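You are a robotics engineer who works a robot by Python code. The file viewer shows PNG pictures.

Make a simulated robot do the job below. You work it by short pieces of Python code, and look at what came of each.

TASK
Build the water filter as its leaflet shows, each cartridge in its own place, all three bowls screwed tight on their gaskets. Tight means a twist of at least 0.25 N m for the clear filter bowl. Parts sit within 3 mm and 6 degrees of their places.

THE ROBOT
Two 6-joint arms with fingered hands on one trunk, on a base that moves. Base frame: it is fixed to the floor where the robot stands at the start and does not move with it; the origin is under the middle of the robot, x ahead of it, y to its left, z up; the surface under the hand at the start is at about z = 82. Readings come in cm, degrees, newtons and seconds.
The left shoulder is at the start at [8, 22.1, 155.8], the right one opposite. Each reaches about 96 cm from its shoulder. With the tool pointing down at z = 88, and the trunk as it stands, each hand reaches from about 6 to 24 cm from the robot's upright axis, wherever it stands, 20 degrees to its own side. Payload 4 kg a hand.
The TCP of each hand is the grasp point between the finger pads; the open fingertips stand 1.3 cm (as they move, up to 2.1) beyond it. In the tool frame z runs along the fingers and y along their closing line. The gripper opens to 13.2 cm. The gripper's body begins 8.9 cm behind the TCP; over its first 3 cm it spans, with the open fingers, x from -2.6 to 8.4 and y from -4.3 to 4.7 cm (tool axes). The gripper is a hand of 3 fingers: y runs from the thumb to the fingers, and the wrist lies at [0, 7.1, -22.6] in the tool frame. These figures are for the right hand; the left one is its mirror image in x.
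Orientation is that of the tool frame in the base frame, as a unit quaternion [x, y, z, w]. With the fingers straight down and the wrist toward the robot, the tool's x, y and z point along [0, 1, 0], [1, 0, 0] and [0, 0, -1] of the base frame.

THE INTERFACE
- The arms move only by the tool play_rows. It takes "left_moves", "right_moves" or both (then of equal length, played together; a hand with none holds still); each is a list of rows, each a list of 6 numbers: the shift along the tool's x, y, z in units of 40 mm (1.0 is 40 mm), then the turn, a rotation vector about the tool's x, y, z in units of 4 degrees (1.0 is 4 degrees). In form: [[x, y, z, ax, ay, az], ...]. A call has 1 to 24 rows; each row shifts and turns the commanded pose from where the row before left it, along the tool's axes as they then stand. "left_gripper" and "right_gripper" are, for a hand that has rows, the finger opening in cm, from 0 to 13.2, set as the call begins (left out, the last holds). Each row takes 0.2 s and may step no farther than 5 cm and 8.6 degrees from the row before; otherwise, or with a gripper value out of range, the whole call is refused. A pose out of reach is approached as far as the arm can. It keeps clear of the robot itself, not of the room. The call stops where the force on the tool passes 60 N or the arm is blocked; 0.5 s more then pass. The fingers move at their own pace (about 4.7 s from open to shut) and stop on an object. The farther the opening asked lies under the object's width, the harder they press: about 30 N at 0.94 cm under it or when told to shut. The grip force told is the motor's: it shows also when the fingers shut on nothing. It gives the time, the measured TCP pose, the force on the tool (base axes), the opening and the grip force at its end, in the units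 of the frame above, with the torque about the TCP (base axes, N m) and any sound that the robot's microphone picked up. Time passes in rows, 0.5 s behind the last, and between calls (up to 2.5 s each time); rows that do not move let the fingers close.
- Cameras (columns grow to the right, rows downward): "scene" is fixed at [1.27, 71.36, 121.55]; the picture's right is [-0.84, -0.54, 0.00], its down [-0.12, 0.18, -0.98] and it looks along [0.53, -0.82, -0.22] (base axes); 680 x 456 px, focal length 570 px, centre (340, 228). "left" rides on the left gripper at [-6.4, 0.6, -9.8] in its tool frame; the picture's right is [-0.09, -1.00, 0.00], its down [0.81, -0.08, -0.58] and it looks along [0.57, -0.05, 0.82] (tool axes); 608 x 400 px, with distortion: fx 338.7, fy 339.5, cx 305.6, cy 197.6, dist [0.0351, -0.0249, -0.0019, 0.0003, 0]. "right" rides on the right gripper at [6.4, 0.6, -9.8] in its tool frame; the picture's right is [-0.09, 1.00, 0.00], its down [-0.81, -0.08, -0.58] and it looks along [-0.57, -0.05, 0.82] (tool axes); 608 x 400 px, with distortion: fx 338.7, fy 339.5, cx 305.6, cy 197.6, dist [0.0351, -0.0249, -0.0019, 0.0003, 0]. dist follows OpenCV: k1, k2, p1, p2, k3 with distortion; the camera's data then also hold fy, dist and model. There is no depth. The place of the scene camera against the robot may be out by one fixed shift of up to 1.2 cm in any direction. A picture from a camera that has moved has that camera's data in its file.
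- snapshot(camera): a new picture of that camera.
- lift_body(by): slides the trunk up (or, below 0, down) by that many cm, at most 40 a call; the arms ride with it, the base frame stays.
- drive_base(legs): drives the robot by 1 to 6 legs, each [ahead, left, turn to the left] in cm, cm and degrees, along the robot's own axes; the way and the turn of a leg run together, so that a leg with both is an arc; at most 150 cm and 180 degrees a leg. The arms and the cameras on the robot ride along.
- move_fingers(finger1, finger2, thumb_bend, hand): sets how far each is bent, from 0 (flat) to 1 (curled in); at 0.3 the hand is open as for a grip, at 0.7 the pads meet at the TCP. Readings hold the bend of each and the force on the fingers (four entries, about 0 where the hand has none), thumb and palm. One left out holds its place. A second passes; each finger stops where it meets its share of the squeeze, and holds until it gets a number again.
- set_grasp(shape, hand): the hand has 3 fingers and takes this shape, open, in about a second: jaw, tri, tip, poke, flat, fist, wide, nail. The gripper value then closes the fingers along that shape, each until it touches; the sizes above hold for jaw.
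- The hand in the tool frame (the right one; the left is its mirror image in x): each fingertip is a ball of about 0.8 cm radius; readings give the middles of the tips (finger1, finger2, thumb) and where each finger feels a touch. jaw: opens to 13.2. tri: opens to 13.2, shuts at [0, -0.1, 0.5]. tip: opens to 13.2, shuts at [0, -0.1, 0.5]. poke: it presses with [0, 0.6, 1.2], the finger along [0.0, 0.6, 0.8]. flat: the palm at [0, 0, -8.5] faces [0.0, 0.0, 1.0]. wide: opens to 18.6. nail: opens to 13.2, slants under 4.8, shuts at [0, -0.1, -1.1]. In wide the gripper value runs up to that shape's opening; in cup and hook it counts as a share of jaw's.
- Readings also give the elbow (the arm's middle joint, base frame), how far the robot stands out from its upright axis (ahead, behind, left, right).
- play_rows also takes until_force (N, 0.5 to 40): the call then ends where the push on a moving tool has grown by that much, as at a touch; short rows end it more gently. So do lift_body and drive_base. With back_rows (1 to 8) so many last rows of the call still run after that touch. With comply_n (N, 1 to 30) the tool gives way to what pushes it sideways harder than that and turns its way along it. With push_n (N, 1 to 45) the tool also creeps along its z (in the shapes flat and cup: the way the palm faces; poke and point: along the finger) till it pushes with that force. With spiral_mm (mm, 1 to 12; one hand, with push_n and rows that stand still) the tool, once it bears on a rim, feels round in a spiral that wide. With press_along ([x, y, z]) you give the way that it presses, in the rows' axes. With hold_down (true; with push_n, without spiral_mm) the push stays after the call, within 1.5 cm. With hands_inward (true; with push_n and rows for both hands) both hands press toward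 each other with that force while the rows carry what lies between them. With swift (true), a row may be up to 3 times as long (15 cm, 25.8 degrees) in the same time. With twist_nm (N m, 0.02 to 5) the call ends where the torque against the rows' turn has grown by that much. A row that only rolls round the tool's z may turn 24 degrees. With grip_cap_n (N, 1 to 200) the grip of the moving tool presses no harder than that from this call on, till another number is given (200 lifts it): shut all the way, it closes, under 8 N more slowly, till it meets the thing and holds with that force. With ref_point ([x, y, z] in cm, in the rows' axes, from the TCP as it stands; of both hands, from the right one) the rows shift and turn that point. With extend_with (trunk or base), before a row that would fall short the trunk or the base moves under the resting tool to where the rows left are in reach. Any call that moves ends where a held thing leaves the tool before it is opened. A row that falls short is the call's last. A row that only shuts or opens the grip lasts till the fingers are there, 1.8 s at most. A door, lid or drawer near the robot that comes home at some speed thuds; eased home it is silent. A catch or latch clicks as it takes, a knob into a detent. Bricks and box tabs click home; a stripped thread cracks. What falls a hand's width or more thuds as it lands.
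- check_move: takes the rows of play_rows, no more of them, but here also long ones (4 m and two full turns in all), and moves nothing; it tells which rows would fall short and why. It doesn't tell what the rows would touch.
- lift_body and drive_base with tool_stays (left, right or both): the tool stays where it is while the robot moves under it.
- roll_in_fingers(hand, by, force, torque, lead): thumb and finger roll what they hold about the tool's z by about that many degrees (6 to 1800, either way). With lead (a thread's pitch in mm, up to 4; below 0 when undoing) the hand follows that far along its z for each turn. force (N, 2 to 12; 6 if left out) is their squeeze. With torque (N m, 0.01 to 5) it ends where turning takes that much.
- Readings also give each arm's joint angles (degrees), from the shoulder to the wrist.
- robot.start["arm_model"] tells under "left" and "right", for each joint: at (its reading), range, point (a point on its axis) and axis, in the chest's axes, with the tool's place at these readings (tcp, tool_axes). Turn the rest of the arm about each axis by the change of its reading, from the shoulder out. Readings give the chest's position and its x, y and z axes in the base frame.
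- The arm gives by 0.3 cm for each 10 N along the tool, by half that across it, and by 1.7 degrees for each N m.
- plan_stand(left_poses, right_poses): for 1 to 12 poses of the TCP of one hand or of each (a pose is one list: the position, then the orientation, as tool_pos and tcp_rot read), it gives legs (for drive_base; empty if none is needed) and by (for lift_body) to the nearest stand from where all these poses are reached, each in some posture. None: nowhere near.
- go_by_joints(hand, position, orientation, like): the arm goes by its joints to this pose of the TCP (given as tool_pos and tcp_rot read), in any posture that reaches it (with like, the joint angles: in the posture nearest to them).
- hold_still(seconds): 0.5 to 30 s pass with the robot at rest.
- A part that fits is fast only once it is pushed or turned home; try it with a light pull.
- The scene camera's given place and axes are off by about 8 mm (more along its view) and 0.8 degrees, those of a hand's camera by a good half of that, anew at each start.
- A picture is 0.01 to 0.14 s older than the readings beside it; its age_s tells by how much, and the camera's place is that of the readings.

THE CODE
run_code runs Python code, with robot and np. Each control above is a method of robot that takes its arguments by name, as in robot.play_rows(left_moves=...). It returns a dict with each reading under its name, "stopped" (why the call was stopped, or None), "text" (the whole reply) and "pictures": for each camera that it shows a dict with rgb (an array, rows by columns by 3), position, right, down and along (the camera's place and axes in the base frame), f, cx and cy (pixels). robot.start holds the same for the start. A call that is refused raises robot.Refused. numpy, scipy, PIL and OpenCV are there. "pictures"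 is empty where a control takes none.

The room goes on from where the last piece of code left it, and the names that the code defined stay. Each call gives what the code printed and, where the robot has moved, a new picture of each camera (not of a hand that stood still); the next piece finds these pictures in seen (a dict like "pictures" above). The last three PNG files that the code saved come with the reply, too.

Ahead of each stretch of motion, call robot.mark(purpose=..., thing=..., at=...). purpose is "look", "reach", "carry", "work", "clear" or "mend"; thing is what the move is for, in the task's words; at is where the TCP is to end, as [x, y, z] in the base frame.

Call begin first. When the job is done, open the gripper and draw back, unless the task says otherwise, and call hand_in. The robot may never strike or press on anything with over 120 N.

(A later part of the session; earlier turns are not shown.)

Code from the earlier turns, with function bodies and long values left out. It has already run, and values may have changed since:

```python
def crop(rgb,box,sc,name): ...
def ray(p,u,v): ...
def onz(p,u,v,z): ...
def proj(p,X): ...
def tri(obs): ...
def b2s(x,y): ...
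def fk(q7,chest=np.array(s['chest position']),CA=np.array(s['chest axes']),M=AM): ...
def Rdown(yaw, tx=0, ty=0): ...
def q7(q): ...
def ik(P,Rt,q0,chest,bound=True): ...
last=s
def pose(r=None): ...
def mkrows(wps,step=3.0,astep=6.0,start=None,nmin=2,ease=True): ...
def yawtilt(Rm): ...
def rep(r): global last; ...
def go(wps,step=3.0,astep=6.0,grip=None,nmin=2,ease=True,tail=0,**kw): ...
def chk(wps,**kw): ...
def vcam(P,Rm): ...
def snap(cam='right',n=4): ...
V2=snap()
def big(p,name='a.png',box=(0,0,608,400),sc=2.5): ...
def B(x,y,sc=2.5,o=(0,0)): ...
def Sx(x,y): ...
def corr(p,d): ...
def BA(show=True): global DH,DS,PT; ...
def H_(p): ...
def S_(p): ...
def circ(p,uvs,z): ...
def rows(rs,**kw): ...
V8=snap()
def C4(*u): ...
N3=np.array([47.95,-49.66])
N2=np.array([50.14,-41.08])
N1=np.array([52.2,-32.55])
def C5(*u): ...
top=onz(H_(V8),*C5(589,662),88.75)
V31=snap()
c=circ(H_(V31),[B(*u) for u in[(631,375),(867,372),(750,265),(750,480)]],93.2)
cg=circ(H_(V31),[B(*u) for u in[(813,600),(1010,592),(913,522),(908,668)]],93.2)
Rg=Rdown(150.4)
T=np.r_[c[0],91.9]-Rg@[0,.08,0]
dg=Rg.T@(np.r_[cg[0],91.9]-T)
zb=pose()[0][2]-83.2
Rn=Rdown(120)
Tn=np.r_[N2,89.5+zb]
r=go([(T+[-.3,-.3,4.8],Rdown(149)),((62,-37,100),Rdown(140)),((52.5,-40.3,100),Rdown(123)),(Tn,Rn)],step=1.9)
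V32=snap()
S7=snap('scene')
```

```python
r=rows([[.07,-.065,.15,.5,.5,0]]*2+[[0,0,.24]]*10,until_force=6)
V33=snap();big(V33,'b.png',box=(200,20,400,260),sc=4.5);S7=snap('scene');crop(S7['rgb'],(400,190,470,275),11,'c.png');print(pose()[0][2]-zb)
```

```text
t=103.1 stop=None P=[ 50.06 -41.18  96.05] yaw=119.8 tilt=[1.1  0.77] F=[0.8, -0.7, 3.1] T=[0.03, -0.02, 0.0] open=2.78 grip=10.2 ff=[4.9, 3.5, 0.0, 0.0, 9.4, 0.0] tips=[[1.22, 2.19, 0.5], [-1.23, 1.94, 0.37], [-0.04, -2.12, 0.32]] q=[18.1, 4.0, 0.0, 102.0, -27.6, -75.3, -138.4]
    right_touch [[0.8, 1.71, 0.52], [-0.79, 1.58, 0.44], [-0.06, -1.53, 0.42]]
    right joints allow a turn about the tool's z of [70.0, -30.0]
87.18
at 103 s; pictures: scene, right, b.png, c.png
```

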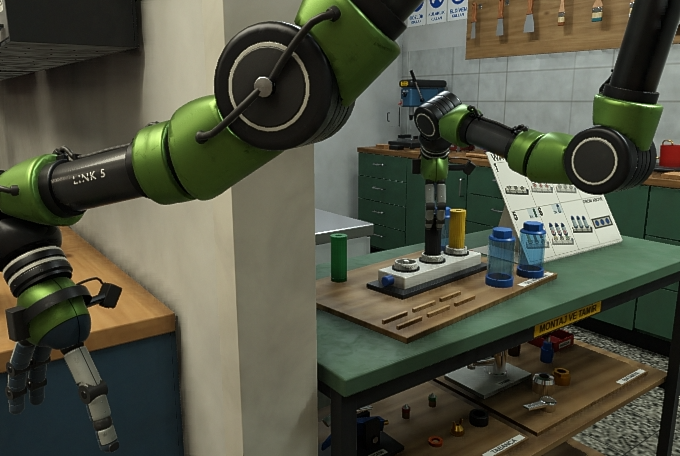

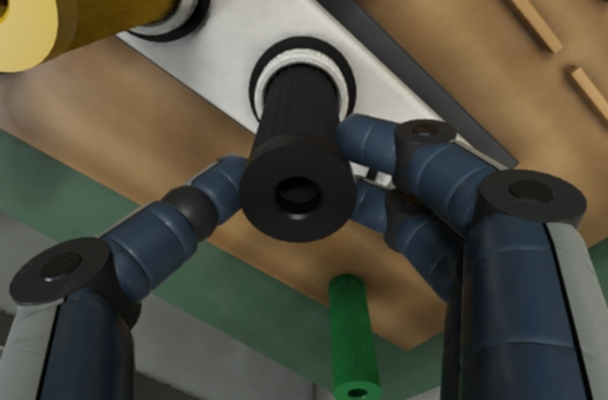

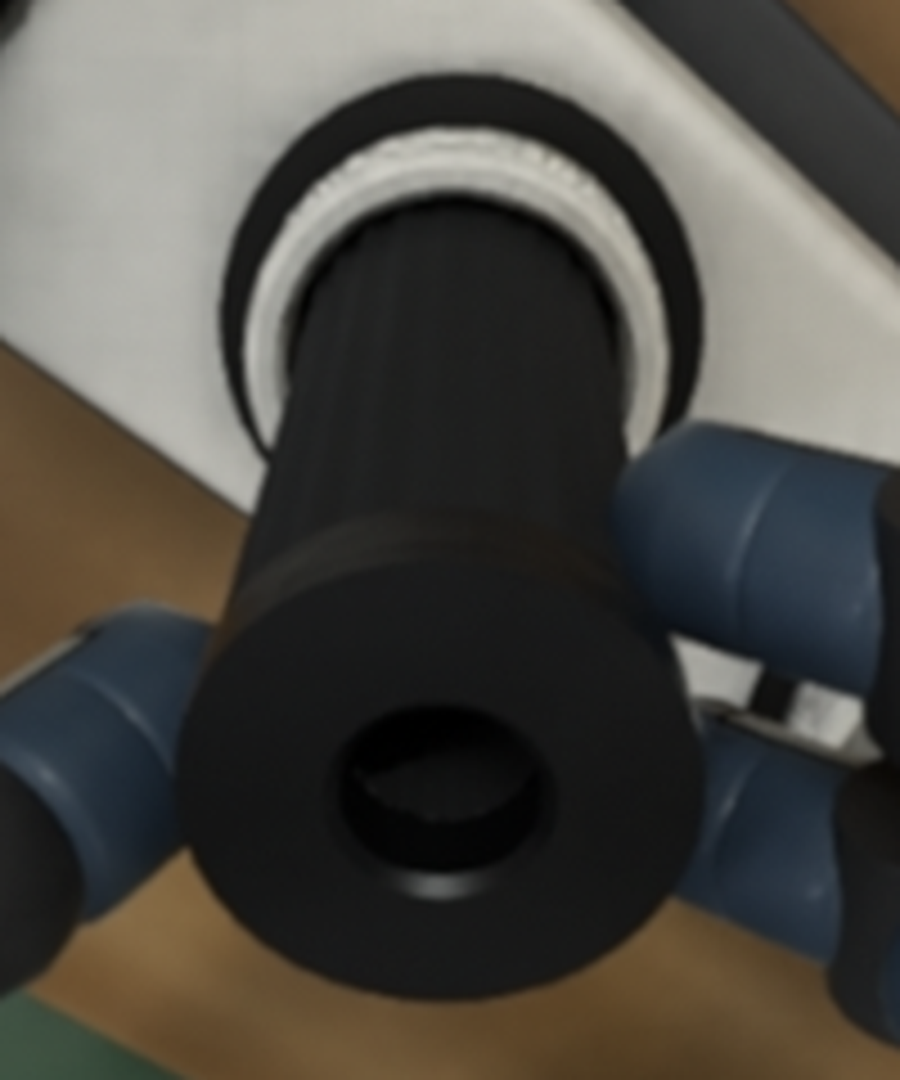

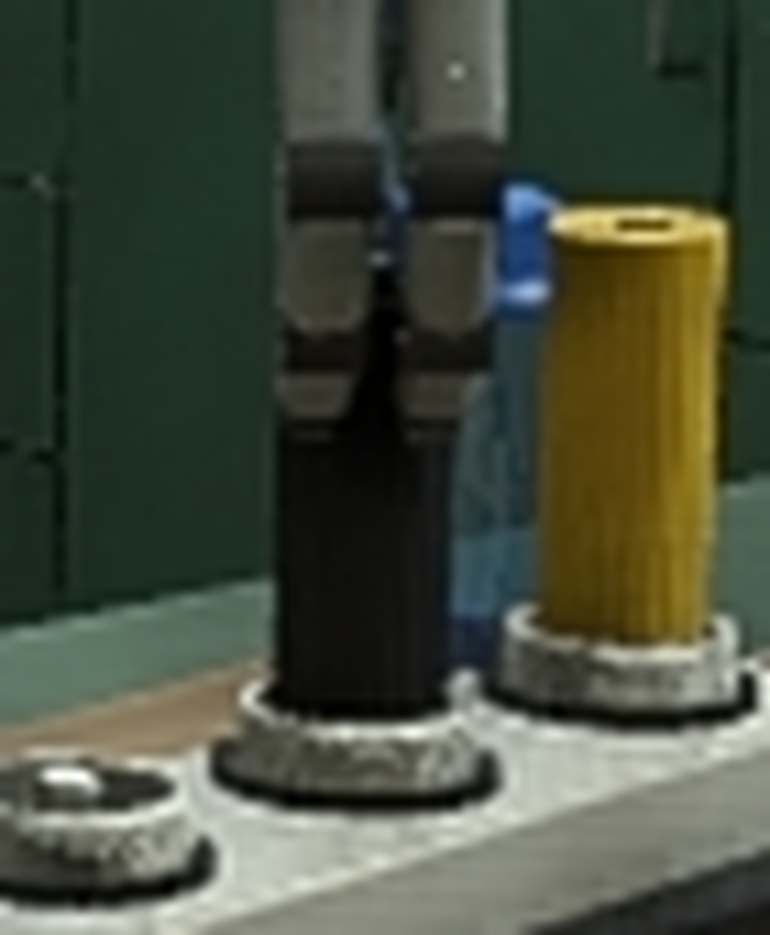

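```python
robot.mark(purpose="clear",thing="black cartridge",at=[50.2,-41.1,100])
r=rows([[0,0,-.1]]*2,grip=5.2)
robot.mark(purpose="reach",thing="green cartridge",at=[66.45,-29.25,91.8])
r=go([((50.2,-41.1,100),Rdown(120)),((59,-34.5,100.5),Rdown(120)),((66,-29.6,97.5),Rdown(120)),((66.45,-29.25,95.2),Rdown(120))],step=2.4)
V34=snap();big(V34,'b.png');S7=snap('scene');crop(S7['rgb'],(320,190,480,290),7,'c.png')
```

```text
t=104.1 stop=None P=[ 50.06 -41.28  95.78] yaw=119.8 tilt=[0.82 0.93] F=[0.8, -0.1, 1.0] T=[-0.03, -0.01, -0.01] open=4.61 grip=0.1 ff=[0.0, 0.0, 0.0, 0.0, 0.0, 0.0] tips=[[1.2, 3.22, 0.49], [-1.22, 2.97, 0.46], [0.03, -3.15, 0.39]] q=[18.0, 4.0, 0.0, 101.8, -27.6, -75.2, -138.3]
    right joints allow a turn about the tool's z of [70.0, -30.0]
t=108.3 stop=None P=[ 66.39 -29.24  95.15] yaw=120.2 tilt=[0.19 0.17] F=[-0.1, -0.3, 0.0] T=[0.05, -0.02, -0.03] open=5.15 grip=0.1 ff=[0.0, 0.0, 0.0, 0.0, 0.0, 0.1] tips=[[1.18, 3.41, 0.52], [-1.19, 3.31, 0.5], [0.06, -3.47, 0.4]] q=[1.0, 26.4, 0.0, 70.1, -34.8, -75.6, -118.6]
    right joints allow a turn about the tool's z of [90.0, -40.0]
at 108 s; pictures: scene, right, b.png, c.png
```

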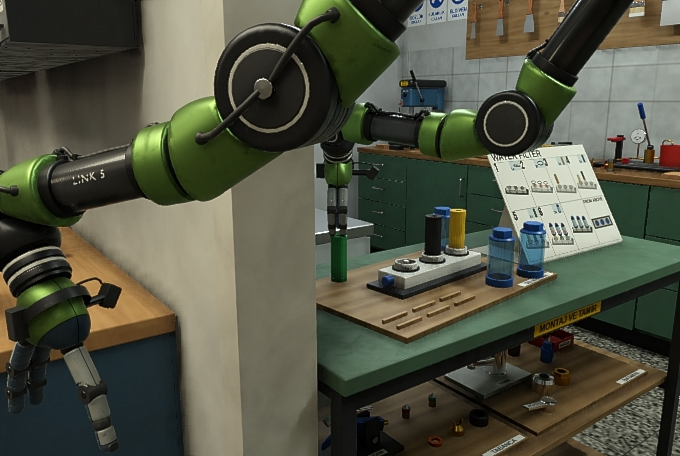

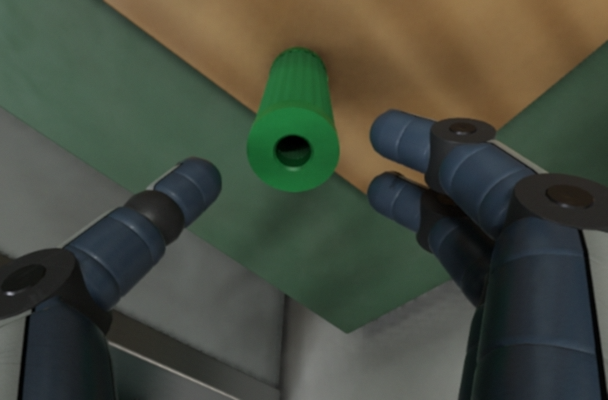

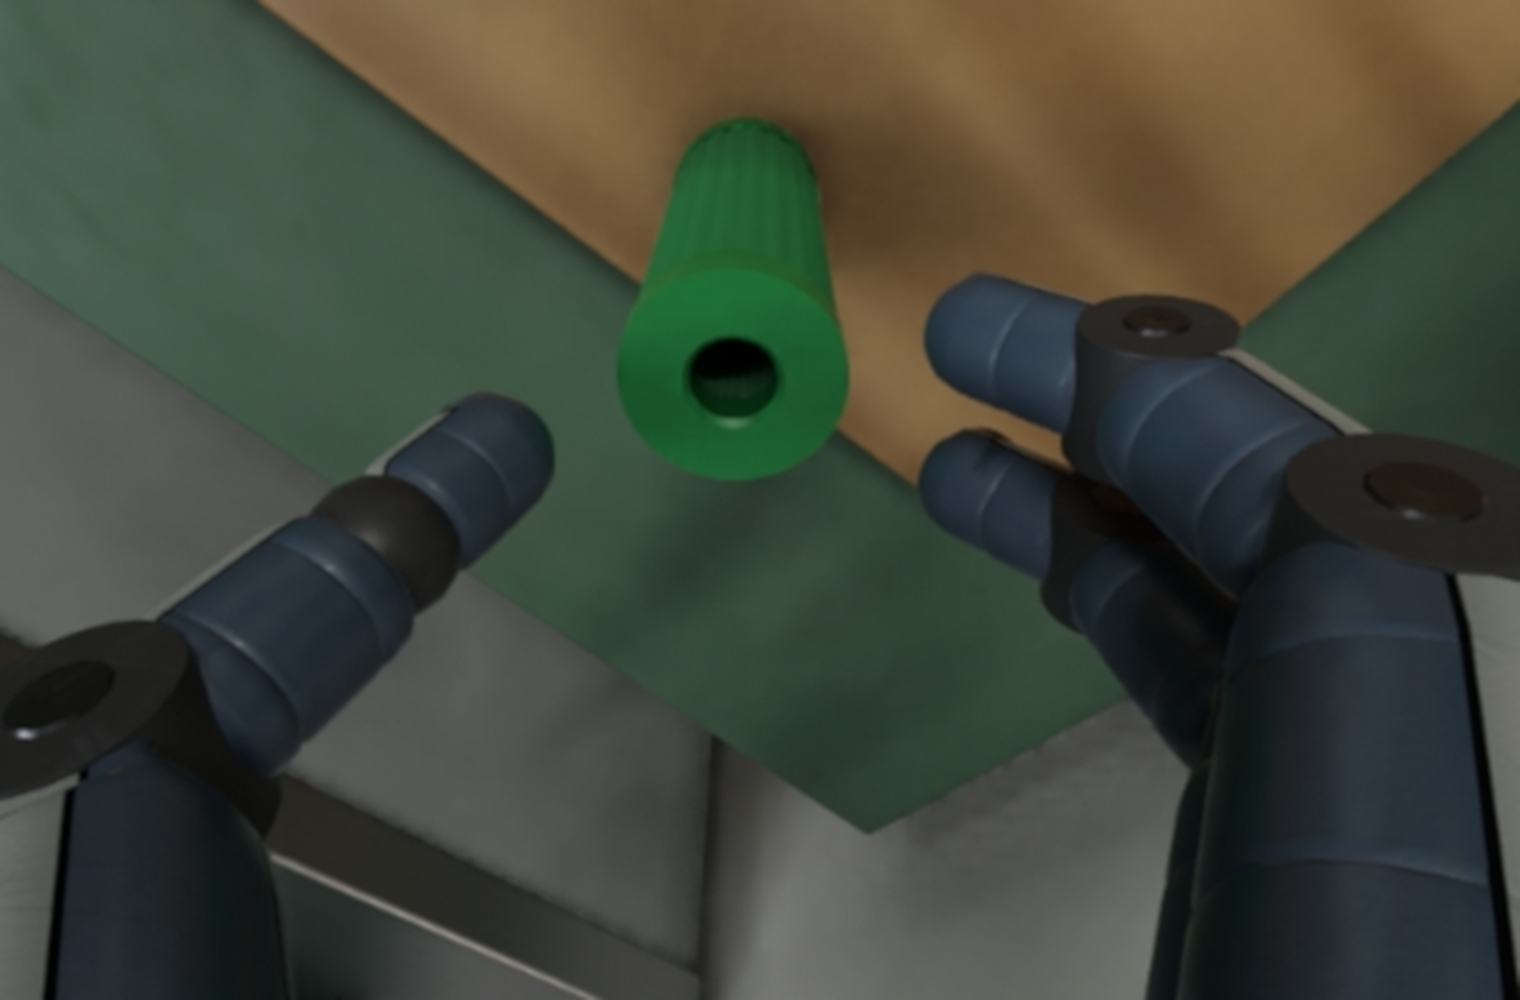

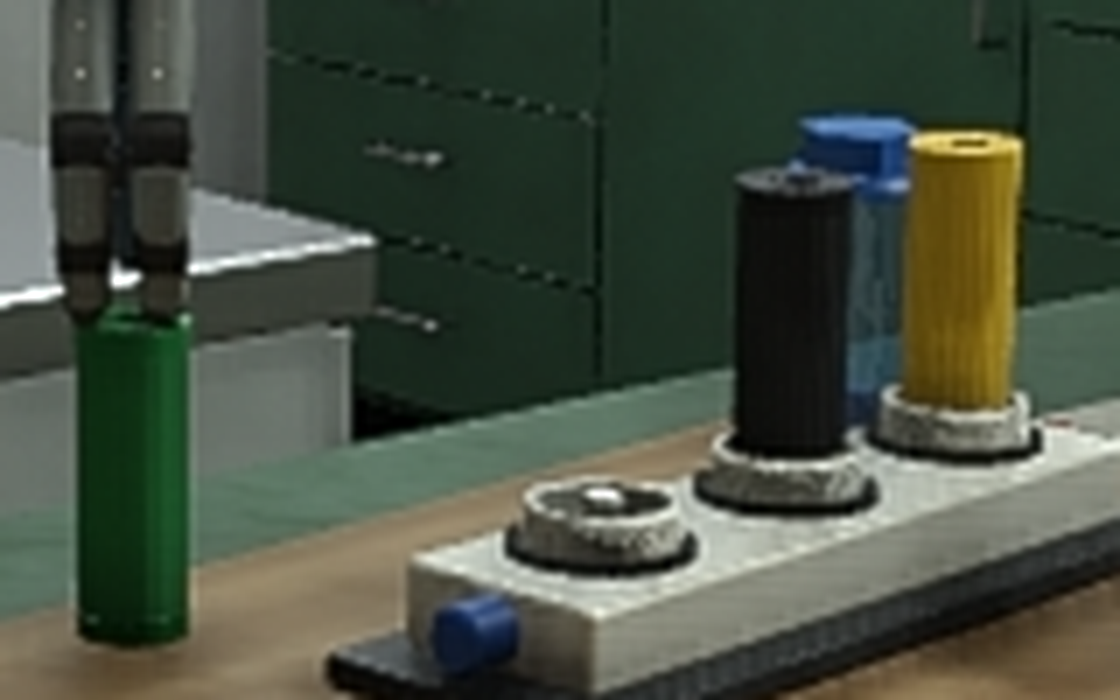

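```python
c=circ(H_(V34),[B(*u) for u in[(617,376),(850,376),(734,268),(733,481)]],93.2);print(c)
Rg=Rdown(120);T=np.r_[c[0],91.9]-Rg@[0,.08,0]
r=go([(T,Rg)],step=.9)
r=rows([[0,0,0]]*6,grip=2.0,grip_cap_n=10)
zb=pose()[0][2]-83.2
assert 2.5<r['right_opening']<3.1
Tn=np.r_[N1,89.5+zb]
robot.mark(purpose="carry",thing="green cartridge",at=[52.2,-32.55,95.8])
r=go([(T+[-.3,-.1,4.8],Rg),((62,-30.3,99.8),Rg),((54.3,-32.1,99.9),Rg),(Tn,Rg)],step=1.9)
V35=snap();big(V35,'b.png',box=(200,20,400,260),sc=4.5);S7=snap('scene');crop(S7['rgb'],(374,197,444,282),11,'c.png');print(pose()[0][2]-zb)
```

```text
(array([ 66.58, -29.08]), np.float64(1.803), np.float64(0.012))
t=109.7 stop=None P=[ 66.52 -29.26  91.92] yaw=120.2 tilt=[0.19 0.17] F=[0.7, -0.6, 0.9] T=[0.03, -0.01, 0.04] open=5.15 grip=0.1 ff=[0.1, 0.0, 0.1, 0.0, 0.1, 0.0] tips=[[1.18, 3.41, 0.52], [-1.19, 3.31, 0.5], [0.06, -3.47, 0.4]] q=[0.9, 26.9, 0.0, 63.7, -35.8, -70.9, -115.0]
    right joints allow a turn about the tool's z of [70.0, -40.0]
t=111.6 stop=None P=[ 66.55 -29.27  91.9 ] yaw=120.2 tilt=[0.19 0.17] F=[-0.4, -0.5, -0.5] T=[0.02, 0.02, 0.0] open=2.87 grip=9.7 ff=[4.8, 3.7, 0.1, 0.1, 8.5, 0.1] tips=[[1.24, 2.22, 0.51], [-1.27, 2.25, 0.46], [-0.05, -2.26, 0.32]] q=[0.9, 26.9, 0.0, 63.6, -35.8, -70.8, -115.0]
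    left_mean force [-0.03, -0.03, -0.07]
    right_mean force [0.12, 0.13, -0.07]
    right_touch [[0.88, 1.65, 0.49], [-0.85, 1.72, 0.47], [0.04, -1.5, 0.44]]
    right joints allow a turn about the tool's z of [70.0, -40.0]
t=114.8 stop=None P=[ 52.13 -32.41  98.35] yaw=119.7 tilt=[-0.22 -0.06] F=[-0.1, 0.7, -0.8] T=[0.02, -0.05, 0.01] open=2.87 grip=9.6 ff=[4.8, 3.7, 0.0, 0.0, 8.5, 0.0] tips=[[1.24, 2.22, 0.51], [-1.22, 2.1, 0.51], [0.0, -2.24, 0.39]] q=[6.0, 5.2, 0.0, 104.9, -31.4, -84.9, -129.9]
    right_touch [[0.85, 1.56, 0.48], [-0.88, 1.77, 0.54], [0.0, -1.68, 0.41]]
    right joints allow a turn about the tool's z of [50.0, -40.0]
89.64999999999999
at 115 s; pictures: scene, right, b.png, c.png
```

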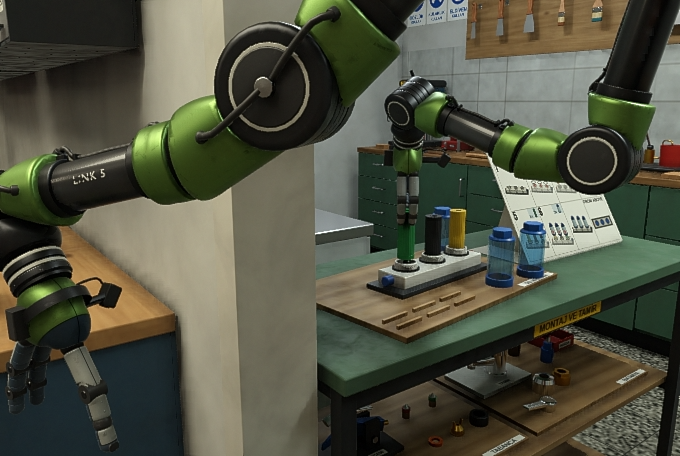

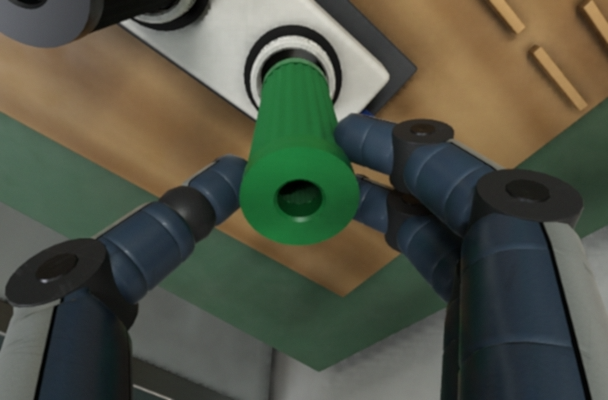

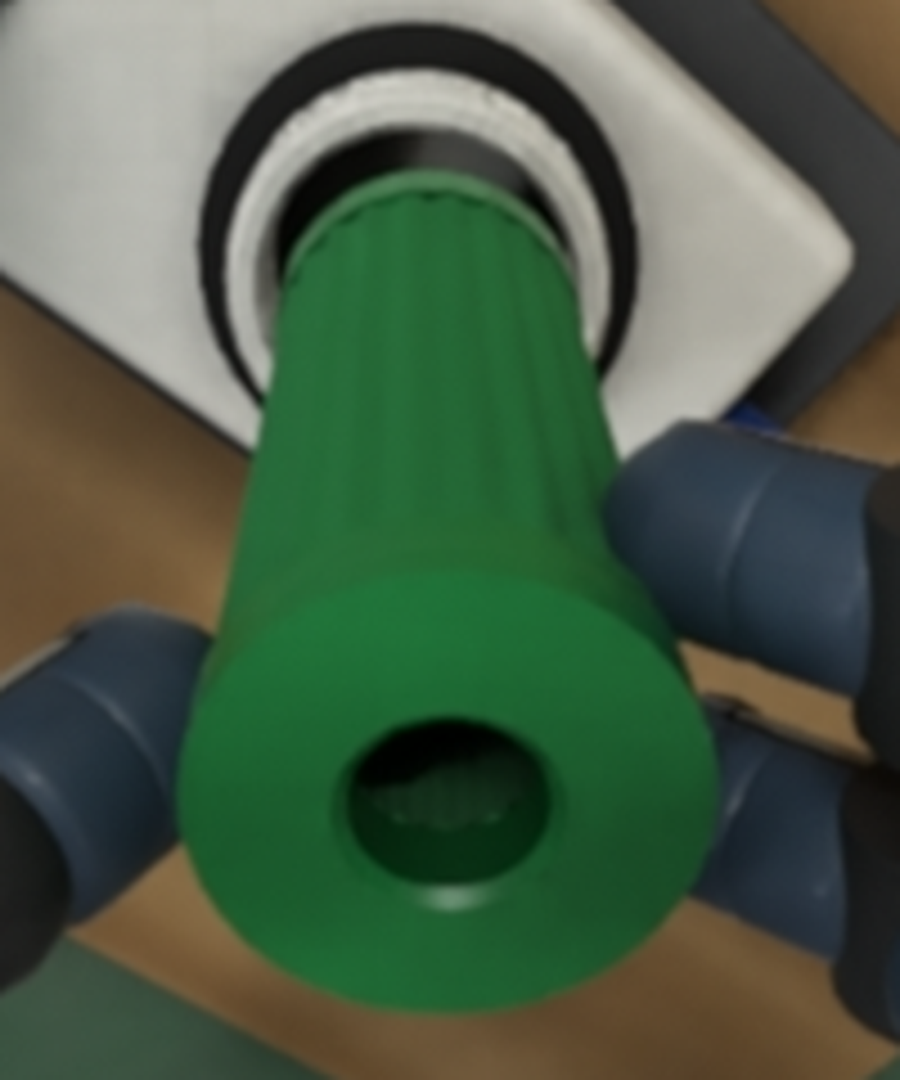

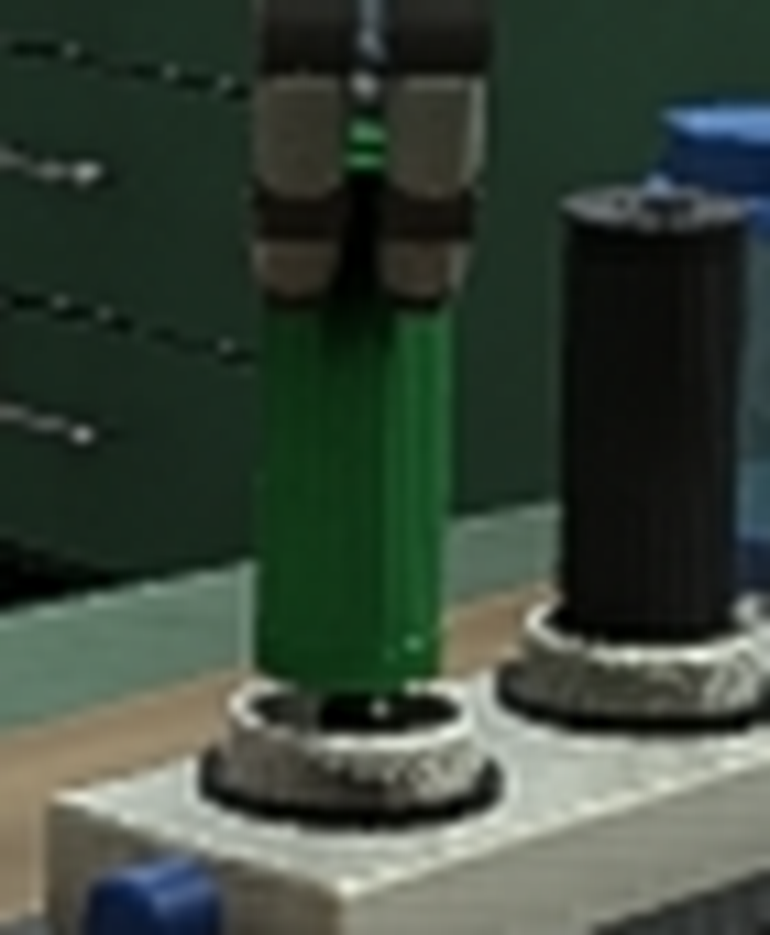

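```python
r=rows([[.09,-.11,.35],[0,0,.3]]+[[0,0,.24]]*9,until_force=6)
V36=snap();big(V36,'b.png',box=(200,20,400,260),sc=3);print(pose()[0][2]-zb)
S7=snap('scene',8);crop(S7['rgb'],(475,212,560,295),12,'c.png')
for n,pts in [('A',[(527,42),(629,73),(662,178),(604,245),(508,220),(469,126)]),('B',[(68,16),(160,108),(158,205),(68,211)]),('C',[(411,778),(467,790),(479,816),(459,841),(402,840),(368,808)])]:
    X=np.array([onz(H_(V2),*B(*u),95.2)[:2] for u in pts]);e=np.diff(np.r_[X,X[:1]],axis=0)
    print(n,X.mean(0),np.linalg.norm(e,axis=1),(np.degrees(np.arctan2(e[:,1],e[:,0]))+90)%60,(X[0]+X[3])/2)
```

```text
t=117.8 stop=stopped in row 11 (right hand): the force on the tool changed by as much as was asked; the commanded pose now lies on the row's line, as far along as the tool got P=[ 52.38 -32.52  95.87] yaw=119.7 tilt=[-0.22 -0.06] F=[0.2, 0.0, 1.0] T=[0.02, 0.0, 0.02] open=2.86 grip=10.3 ff=[5.6, 3.8, 0.0, 0.1, 9.2, 0.0] tips=[[1.2, 2.15, 0.57], [-1.18, 2.0, 0.4], [0.01, -2.37, 0.47]] q=[6.3, 4.6, 0.0, 101.4, -31.6, -81.3, -128.0]
    right_touch [[0.97, 1.58, 0.5], [-0.66, 1.64, 0.54], [0.03, -1.6, 0.43]]
    right joints allow a turn about the tool's z of [60.0, -40.0]
    stopped in row 11 (right hand) the force on the tool changed by as much as was asked; the commanded pose now lies on the row's line, as far along as the tool got
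87.17
A [ 36.42 -45.03] [2.06 2.11 2.06 2.16 2.01 2.16] [26.53 26.22 27.67 27.1  25.37 28.4 ] [ 36.41 -45.  ]
B [ 33.25 -54.1 ] [2.04 2.17 2.08 4.21] [46.25 48.42 45.72 46.86] [ 32.64 -54.75]
C [ 56.23 -60.21] [2.   1.58 1.93 2.18 2.17 2.68] [21.42 16.79 37.91 40.1  32.55 23.25] [ 56.16 -59.97]
at 118 s; pictures: scene, right, b.png, c.png
```

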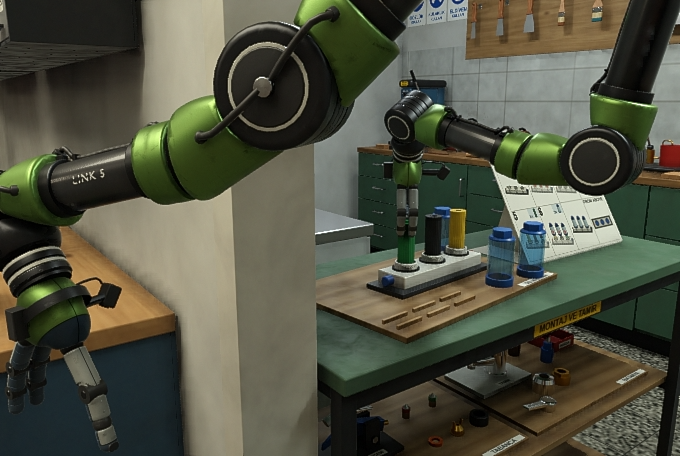

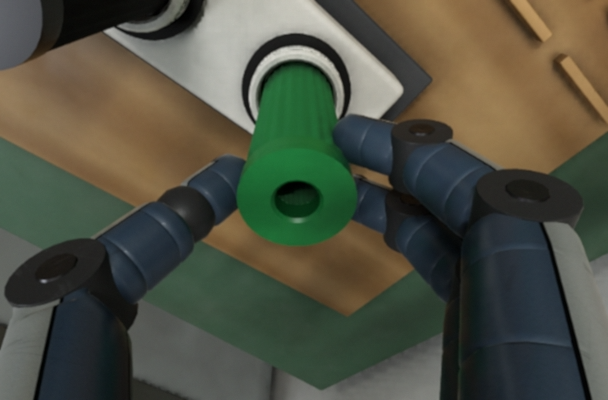

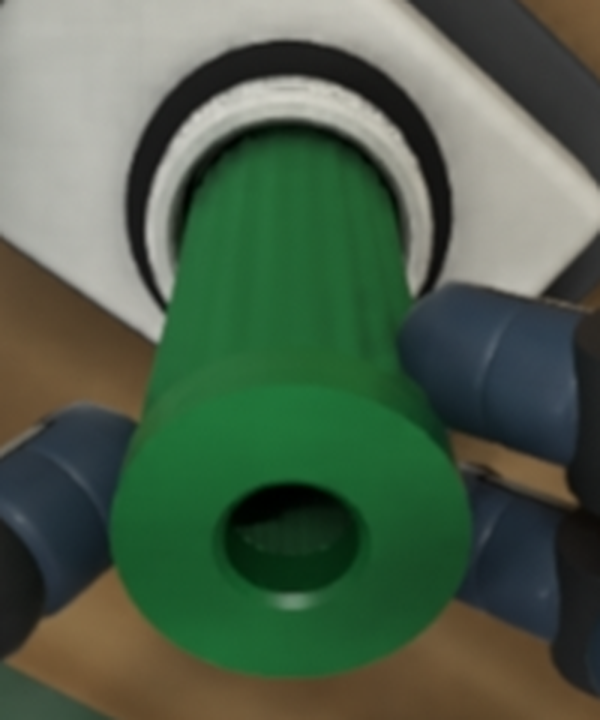

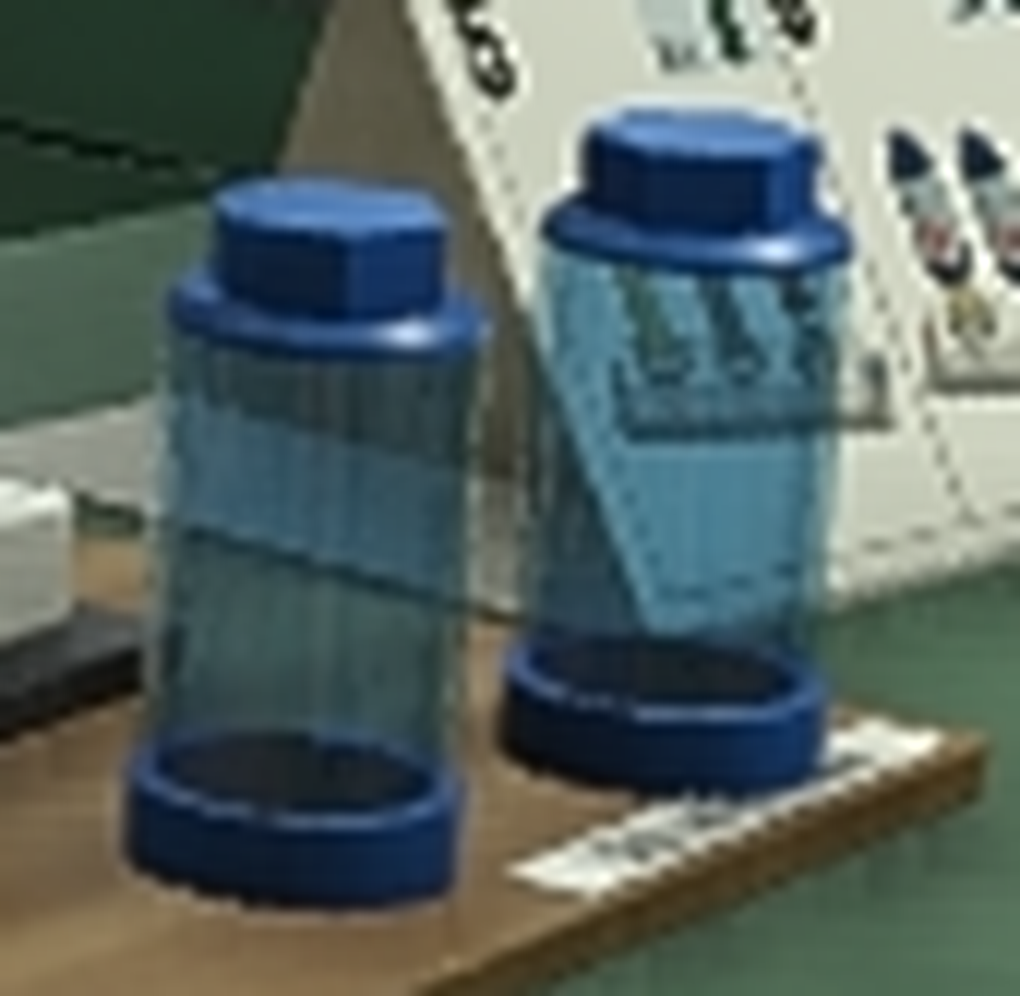

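```python
print(last['trunk travel left (down, up)'],last['chest position'])
def yrange(P,chs,m6=2,m7=2):
    rad=np.degrees(np.arctan2(P[1]-chs[1]+22,P[0]-chs[0]-7.6));ok=[];q=np.array([-rad,10,90,-10,-70,-165.])
    for yaw in np.arange(rad+178,rad-20,-2):
        q,e=ik(np.array(P),Rdown(yaw),q,chs,False)
        if e<.05 and abs(q[4])<115-m6 and abs(q[5])<172-m7: ok.append(yaw)
    return round(max(ok)),round(min(ok)),round(max(ok)-min(ok))
for zt in(149.85,158.5):
  for dx in(0,-10,-20,6):
    print(zt,dx,[yrange(np.r_[N,99.5],np.array([.3+dx,0,zt])) for N in(N1,N2,N3)])
print([yrange(np.r_[N,111],np.array([.3,0,158.5])) for N in(N1,N2,N3,[36.3,-45],[32.6,-54.8],[56.2,-60.5])])
```

```text
[-75.1, 8.9] [0.44, 0.12, 149.88]
149.85 0 [(157, 73, 84), (146, 62, 84), (135, 47, 88)]
149.85 -10 [(159, 61, 98), (150, 52, 98), (141, 39, 102)]
149.85 -20 [(163, 73, 90), (155, 65, 90), (147, 65, 82)]
149.85 6 [(155, 75, 80), (142, 62, 80), (131, 49, 82)]
158.5 0 [(159, 53, 106), (148, 42, 106), (137, 27, 110)]
158.5 -10 [(161, -29, 190), (152, 0, 152), (143, 17, 126)]
158.5 -20 [(163, 109, 54), (155, 101, 54), (149, 101, 48)]
158.5 6 [(157, 57, 100), (144, 44, 100), (133, 29, 104)]
[(157, 79, 78), (146, 68, 78), (135, 53, 82), (131, 59, 72), (117, 43, 74), (131, -5, 136)]
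at 118 s; pictures: none, as the robot has not moved
```

```python
robot.mark(purpose="clear",thing="green cartridge",at=[52.3,-32.5,104.5])
r=rows([[0,0,-.05]]*2,grip=5.4)
r=rep(robot.lift_body(by=8.6))
robot.mark(purpose="reach",thing="clear filter bowl",at=[36.35,-45.05,95])
r=go([((41,-41.5,102.5),Rdown(98)),((36.35,-45.05,97.6),Rdown(87))],step=2.4)
V37=snap();big(V37,'b.png');S7=snap('scene');crop(S7['rgb'],(375,190,560,300),6,'c.png')
```

```text
t=119.2 stop=None P=[ 52.1  -32.47  95.77] yaw=119.7 tilt=[-0.22 -0.06] F=[-0.3, -0.6, 0.8] T=[0.01, -0.01, 0.0] open=5.32 grip=0.1 ff=[0.0, 0.0, 0.0, 0.0, 0.1, 0.1] tips=[[1.21, 3.44, 0.46], [-1.24, 3.56, 0.46], [-0.07, -3.58, 0.36]] q=[6.1, 4.5, 0.0, 101.5, -31.6, -81.3, -127.9]
    right joints allow a turn about the tool's z of [60.0, -40.0]
t=120.9 stop=None P=[ 52.19 -32.46 104.35] yaw=119.7 tilt=[-0.22 -0.06] F=[-0.2, -0.1, -0.7] T=[-0.02, -0.02, 0.01] open=5.37 grip=0.0 ff=[0.0, 0.0, 0.1, 0.1, 0.0, 0.1] tips=[[1.21, 3.44, 0.46], [-1.24, 3.56, 0.46], [-0.07, -3.58, 0.36]] q=[6.2, 4.4, 0.0, 101.4, -31.6, -81.2, -127.9]
t=123.8 stop=None P=[ 36.39 -45.03  97.72] yaw=87.1 tilt=[-0.35 -0.22] F=[0.5, -0.6, 0.1] T=[0.03, 0.01, 0.03] open=5.37 grip=0.0 ff=[0.1, 0.1, 0.0, 0.1, 0.0, 0.1] tips=[[1.21, 3.44, 0.46], [-1.24, 3.56, 0.46], [-0.07, -3.58, 0.36]] q=[29.6, -8.6, 0.0, 104.1, -35.6, -77.5, -114.2]
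    right joints allow a turn about the tool's z of [60.0, -40.0]
at 124 s; pictures: scene, right, left, b.png, c.png
```

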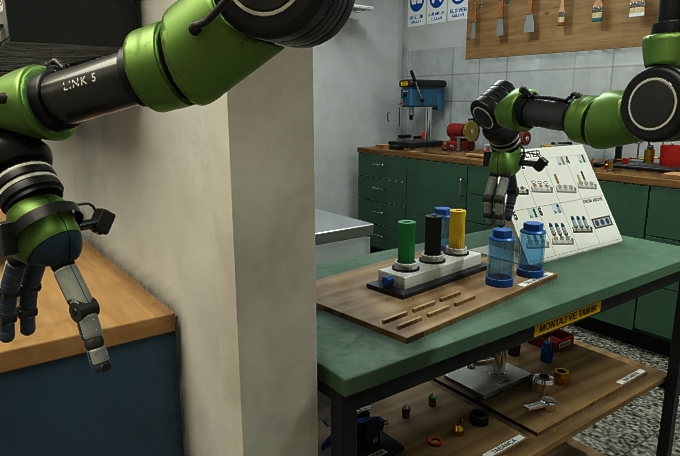

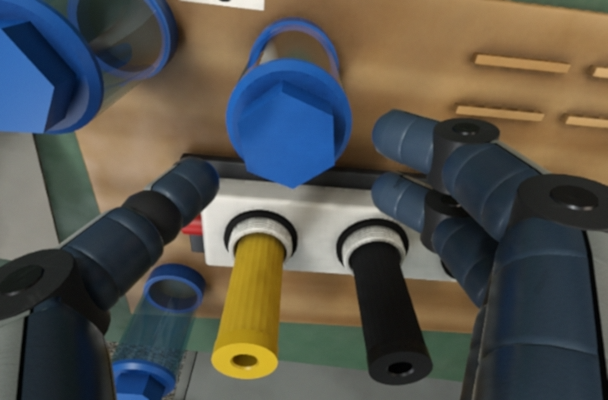

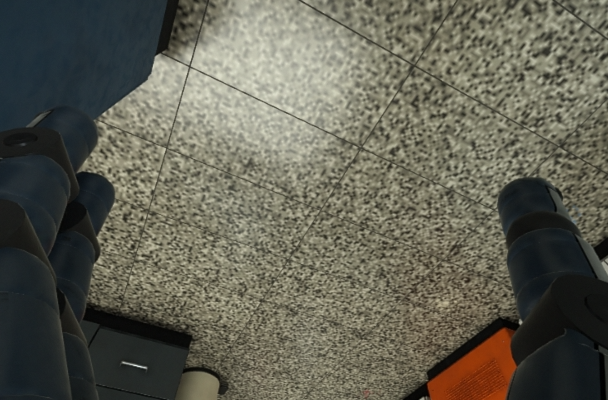

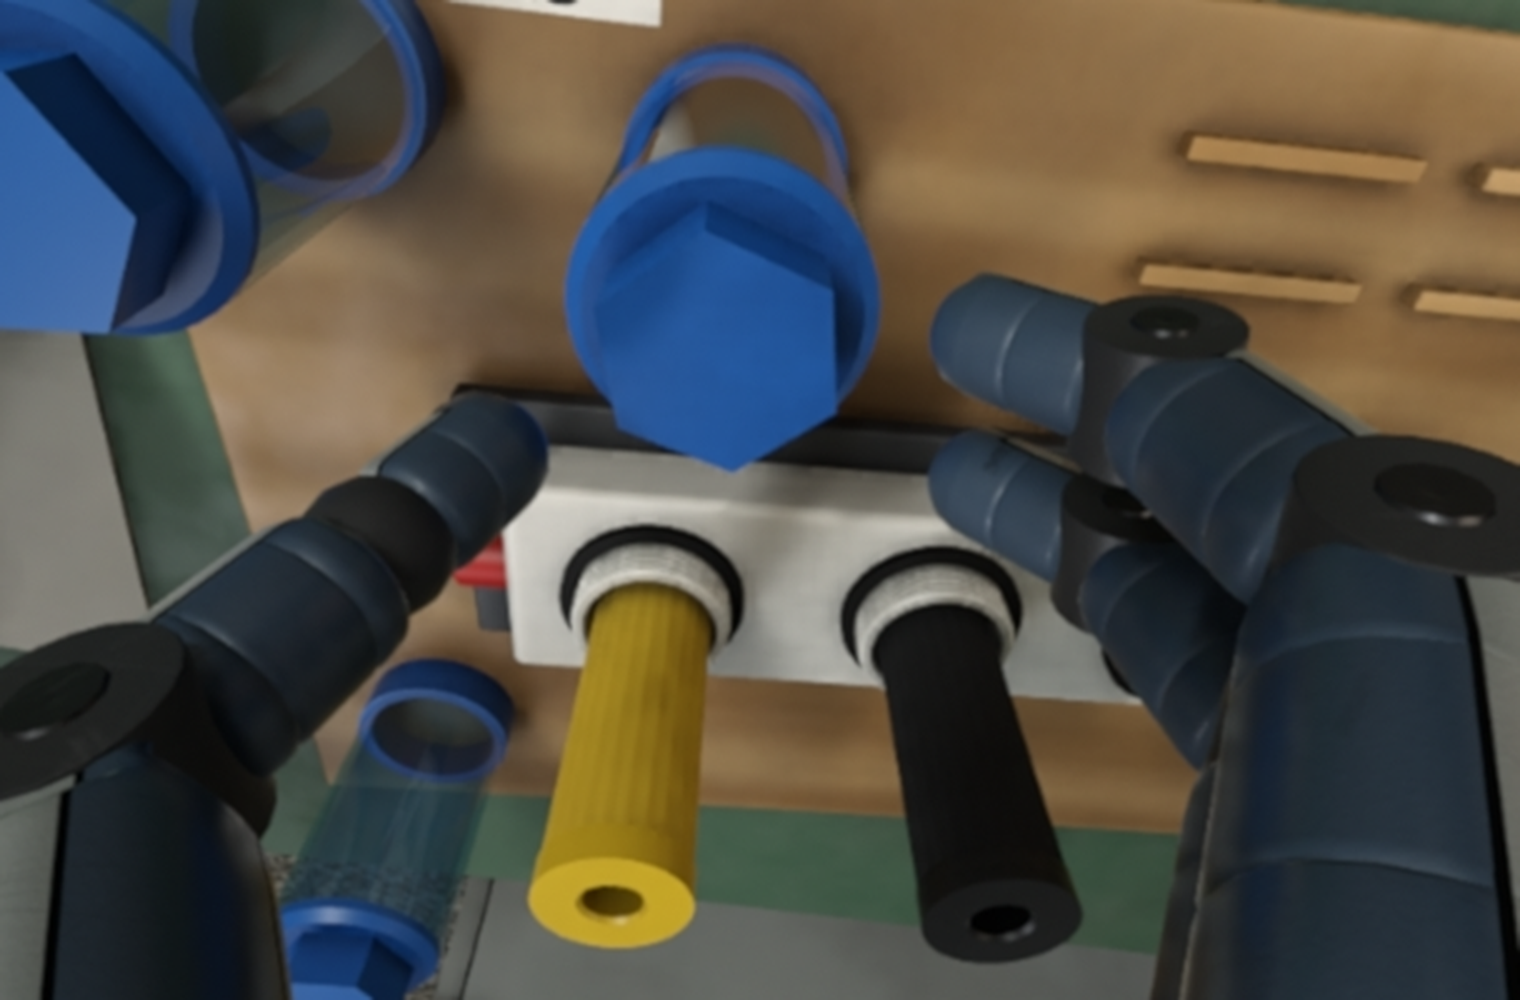

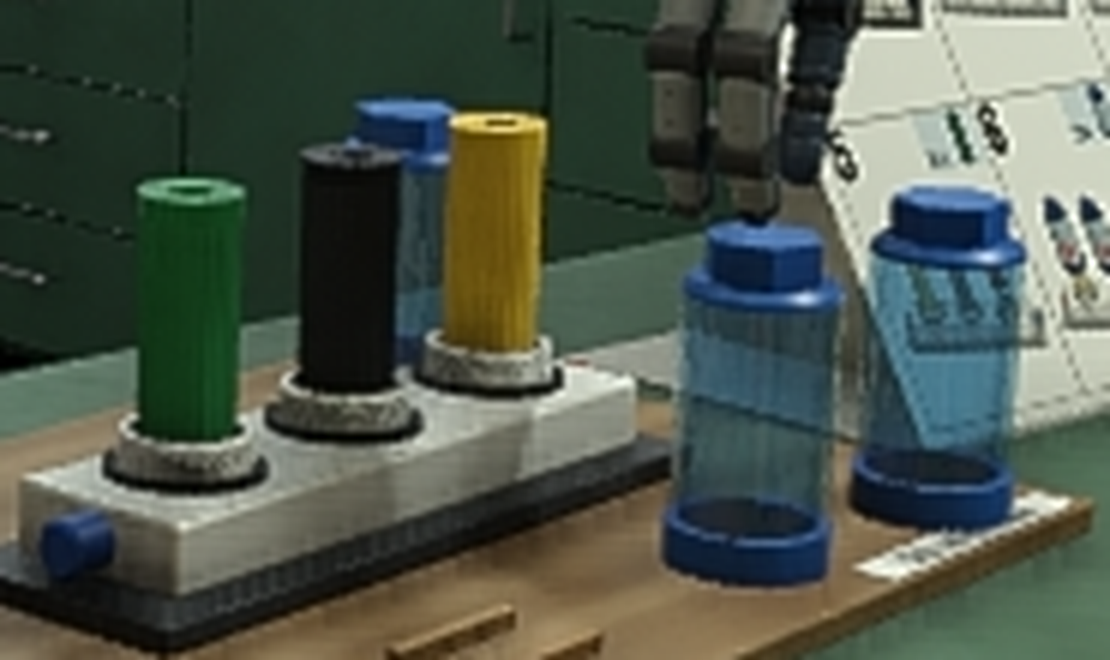

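```python
def hexfit(V,pts,z):
    X=np.array([onz(H_(V),*u,z)[:2] for u in pts]);w=X[:,0]+1j*X[:,1]
    best=None
    for sg in(1,-1):
        A=np.c_[np.ones(len(w)),np.exp(sg*1j*np.pi/3*np.arange(len(w)))];x=np.linalg.lstsq(A,w,rcond=None)[0];e=np.abs(A@x-w).max()
        if best is None or e<best[3]: best=(np.array([x[0].real,x[0].imag]),round(abs(x[1]),3),round((np.degrees(np.angle(x[1]))+30)%60,1),round(e,3))
    return best
pa=[B(*u) for u in[(707,233),(832,290),(838,412),(732,472),(616,426),(596,304)]]
pb=[B(*u) for u in[(527,42),(629,73),(662,178),(604,245),(508,220),(469,126)]]
for z in(95,95.2,95.4): print(z,hexfit(V37,pa,z),hexfit(V2,pb,z))
print('B',hexfit(V37,[B(*u) for u in[(6,70),(135,218),(111,332)]],95.3))
h=hexfit(V37,pa,95.3);Rg=Rdown(60+h[2]);T=np.r_[h[0],95.0]-Rg@[0,-.05,0]
r=go([(T+[0,0,1.2],Rg),(T,Rg)],step=.45,until_force=2)
V38=snap();big(V38,'b.png',box=(150,20,450,260),sc=4);S7=snap('scene');crop(S7['rgb'],(475,200,560,295),10,'c.png')
```

```text
95 (array([ 36.47, -45.2 ]), np.float64(2.111), np.float64(25.6), np.float64(0.052)) (array([ 36.45, -45.09]), np.float64(2.116), np.float64(26.9), np.float64(0.063))
95.2 (array([ 36.38, -45.18]), np.float64(2.077), np.float64(25.6), np.float64(0.051)) (array([ 36.42, -45.03]), np.float64(2.094), np.float64(26.9), np.float64(0.062))
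95.4 (array([ 36.28, -45.15]), np.float64(2.043), np.float64(25.6), np.float64(0.05)) (array([ 36.39, -44.98]), np.float64(2.072), np.float64(26.9), np.float64(0.062))
B (array([ 32.6 , -54.84]), np.float64(2.059), np.float64(48.1), np.float64(0.036))
t=125.7 stop=None P=[ 36.18 -45.37  94.84] yaw=85.8 tilt=[ 0.11 -0.  ] F=[-0.5, -0.5, -0.4] T=[-0.01, 0.0, 0.01] open=5.37 grip=0.1 ff=[0.0, 0.0, 0.0, 0.0, 0.1, 0.0] tips=[[1.21, 3.44, 0.46], [-1.24, 3.56, 0.46], [-0.07, -3.58, 0.36]] q=[29.3, -8.0, 0.0, 98.9, -37.2, -74.8, -110.3]
    right joints allow a turn about the tool's z of [60.0, -50.0]
at 126 s; pictures: scene, right, b.png, c.png
```

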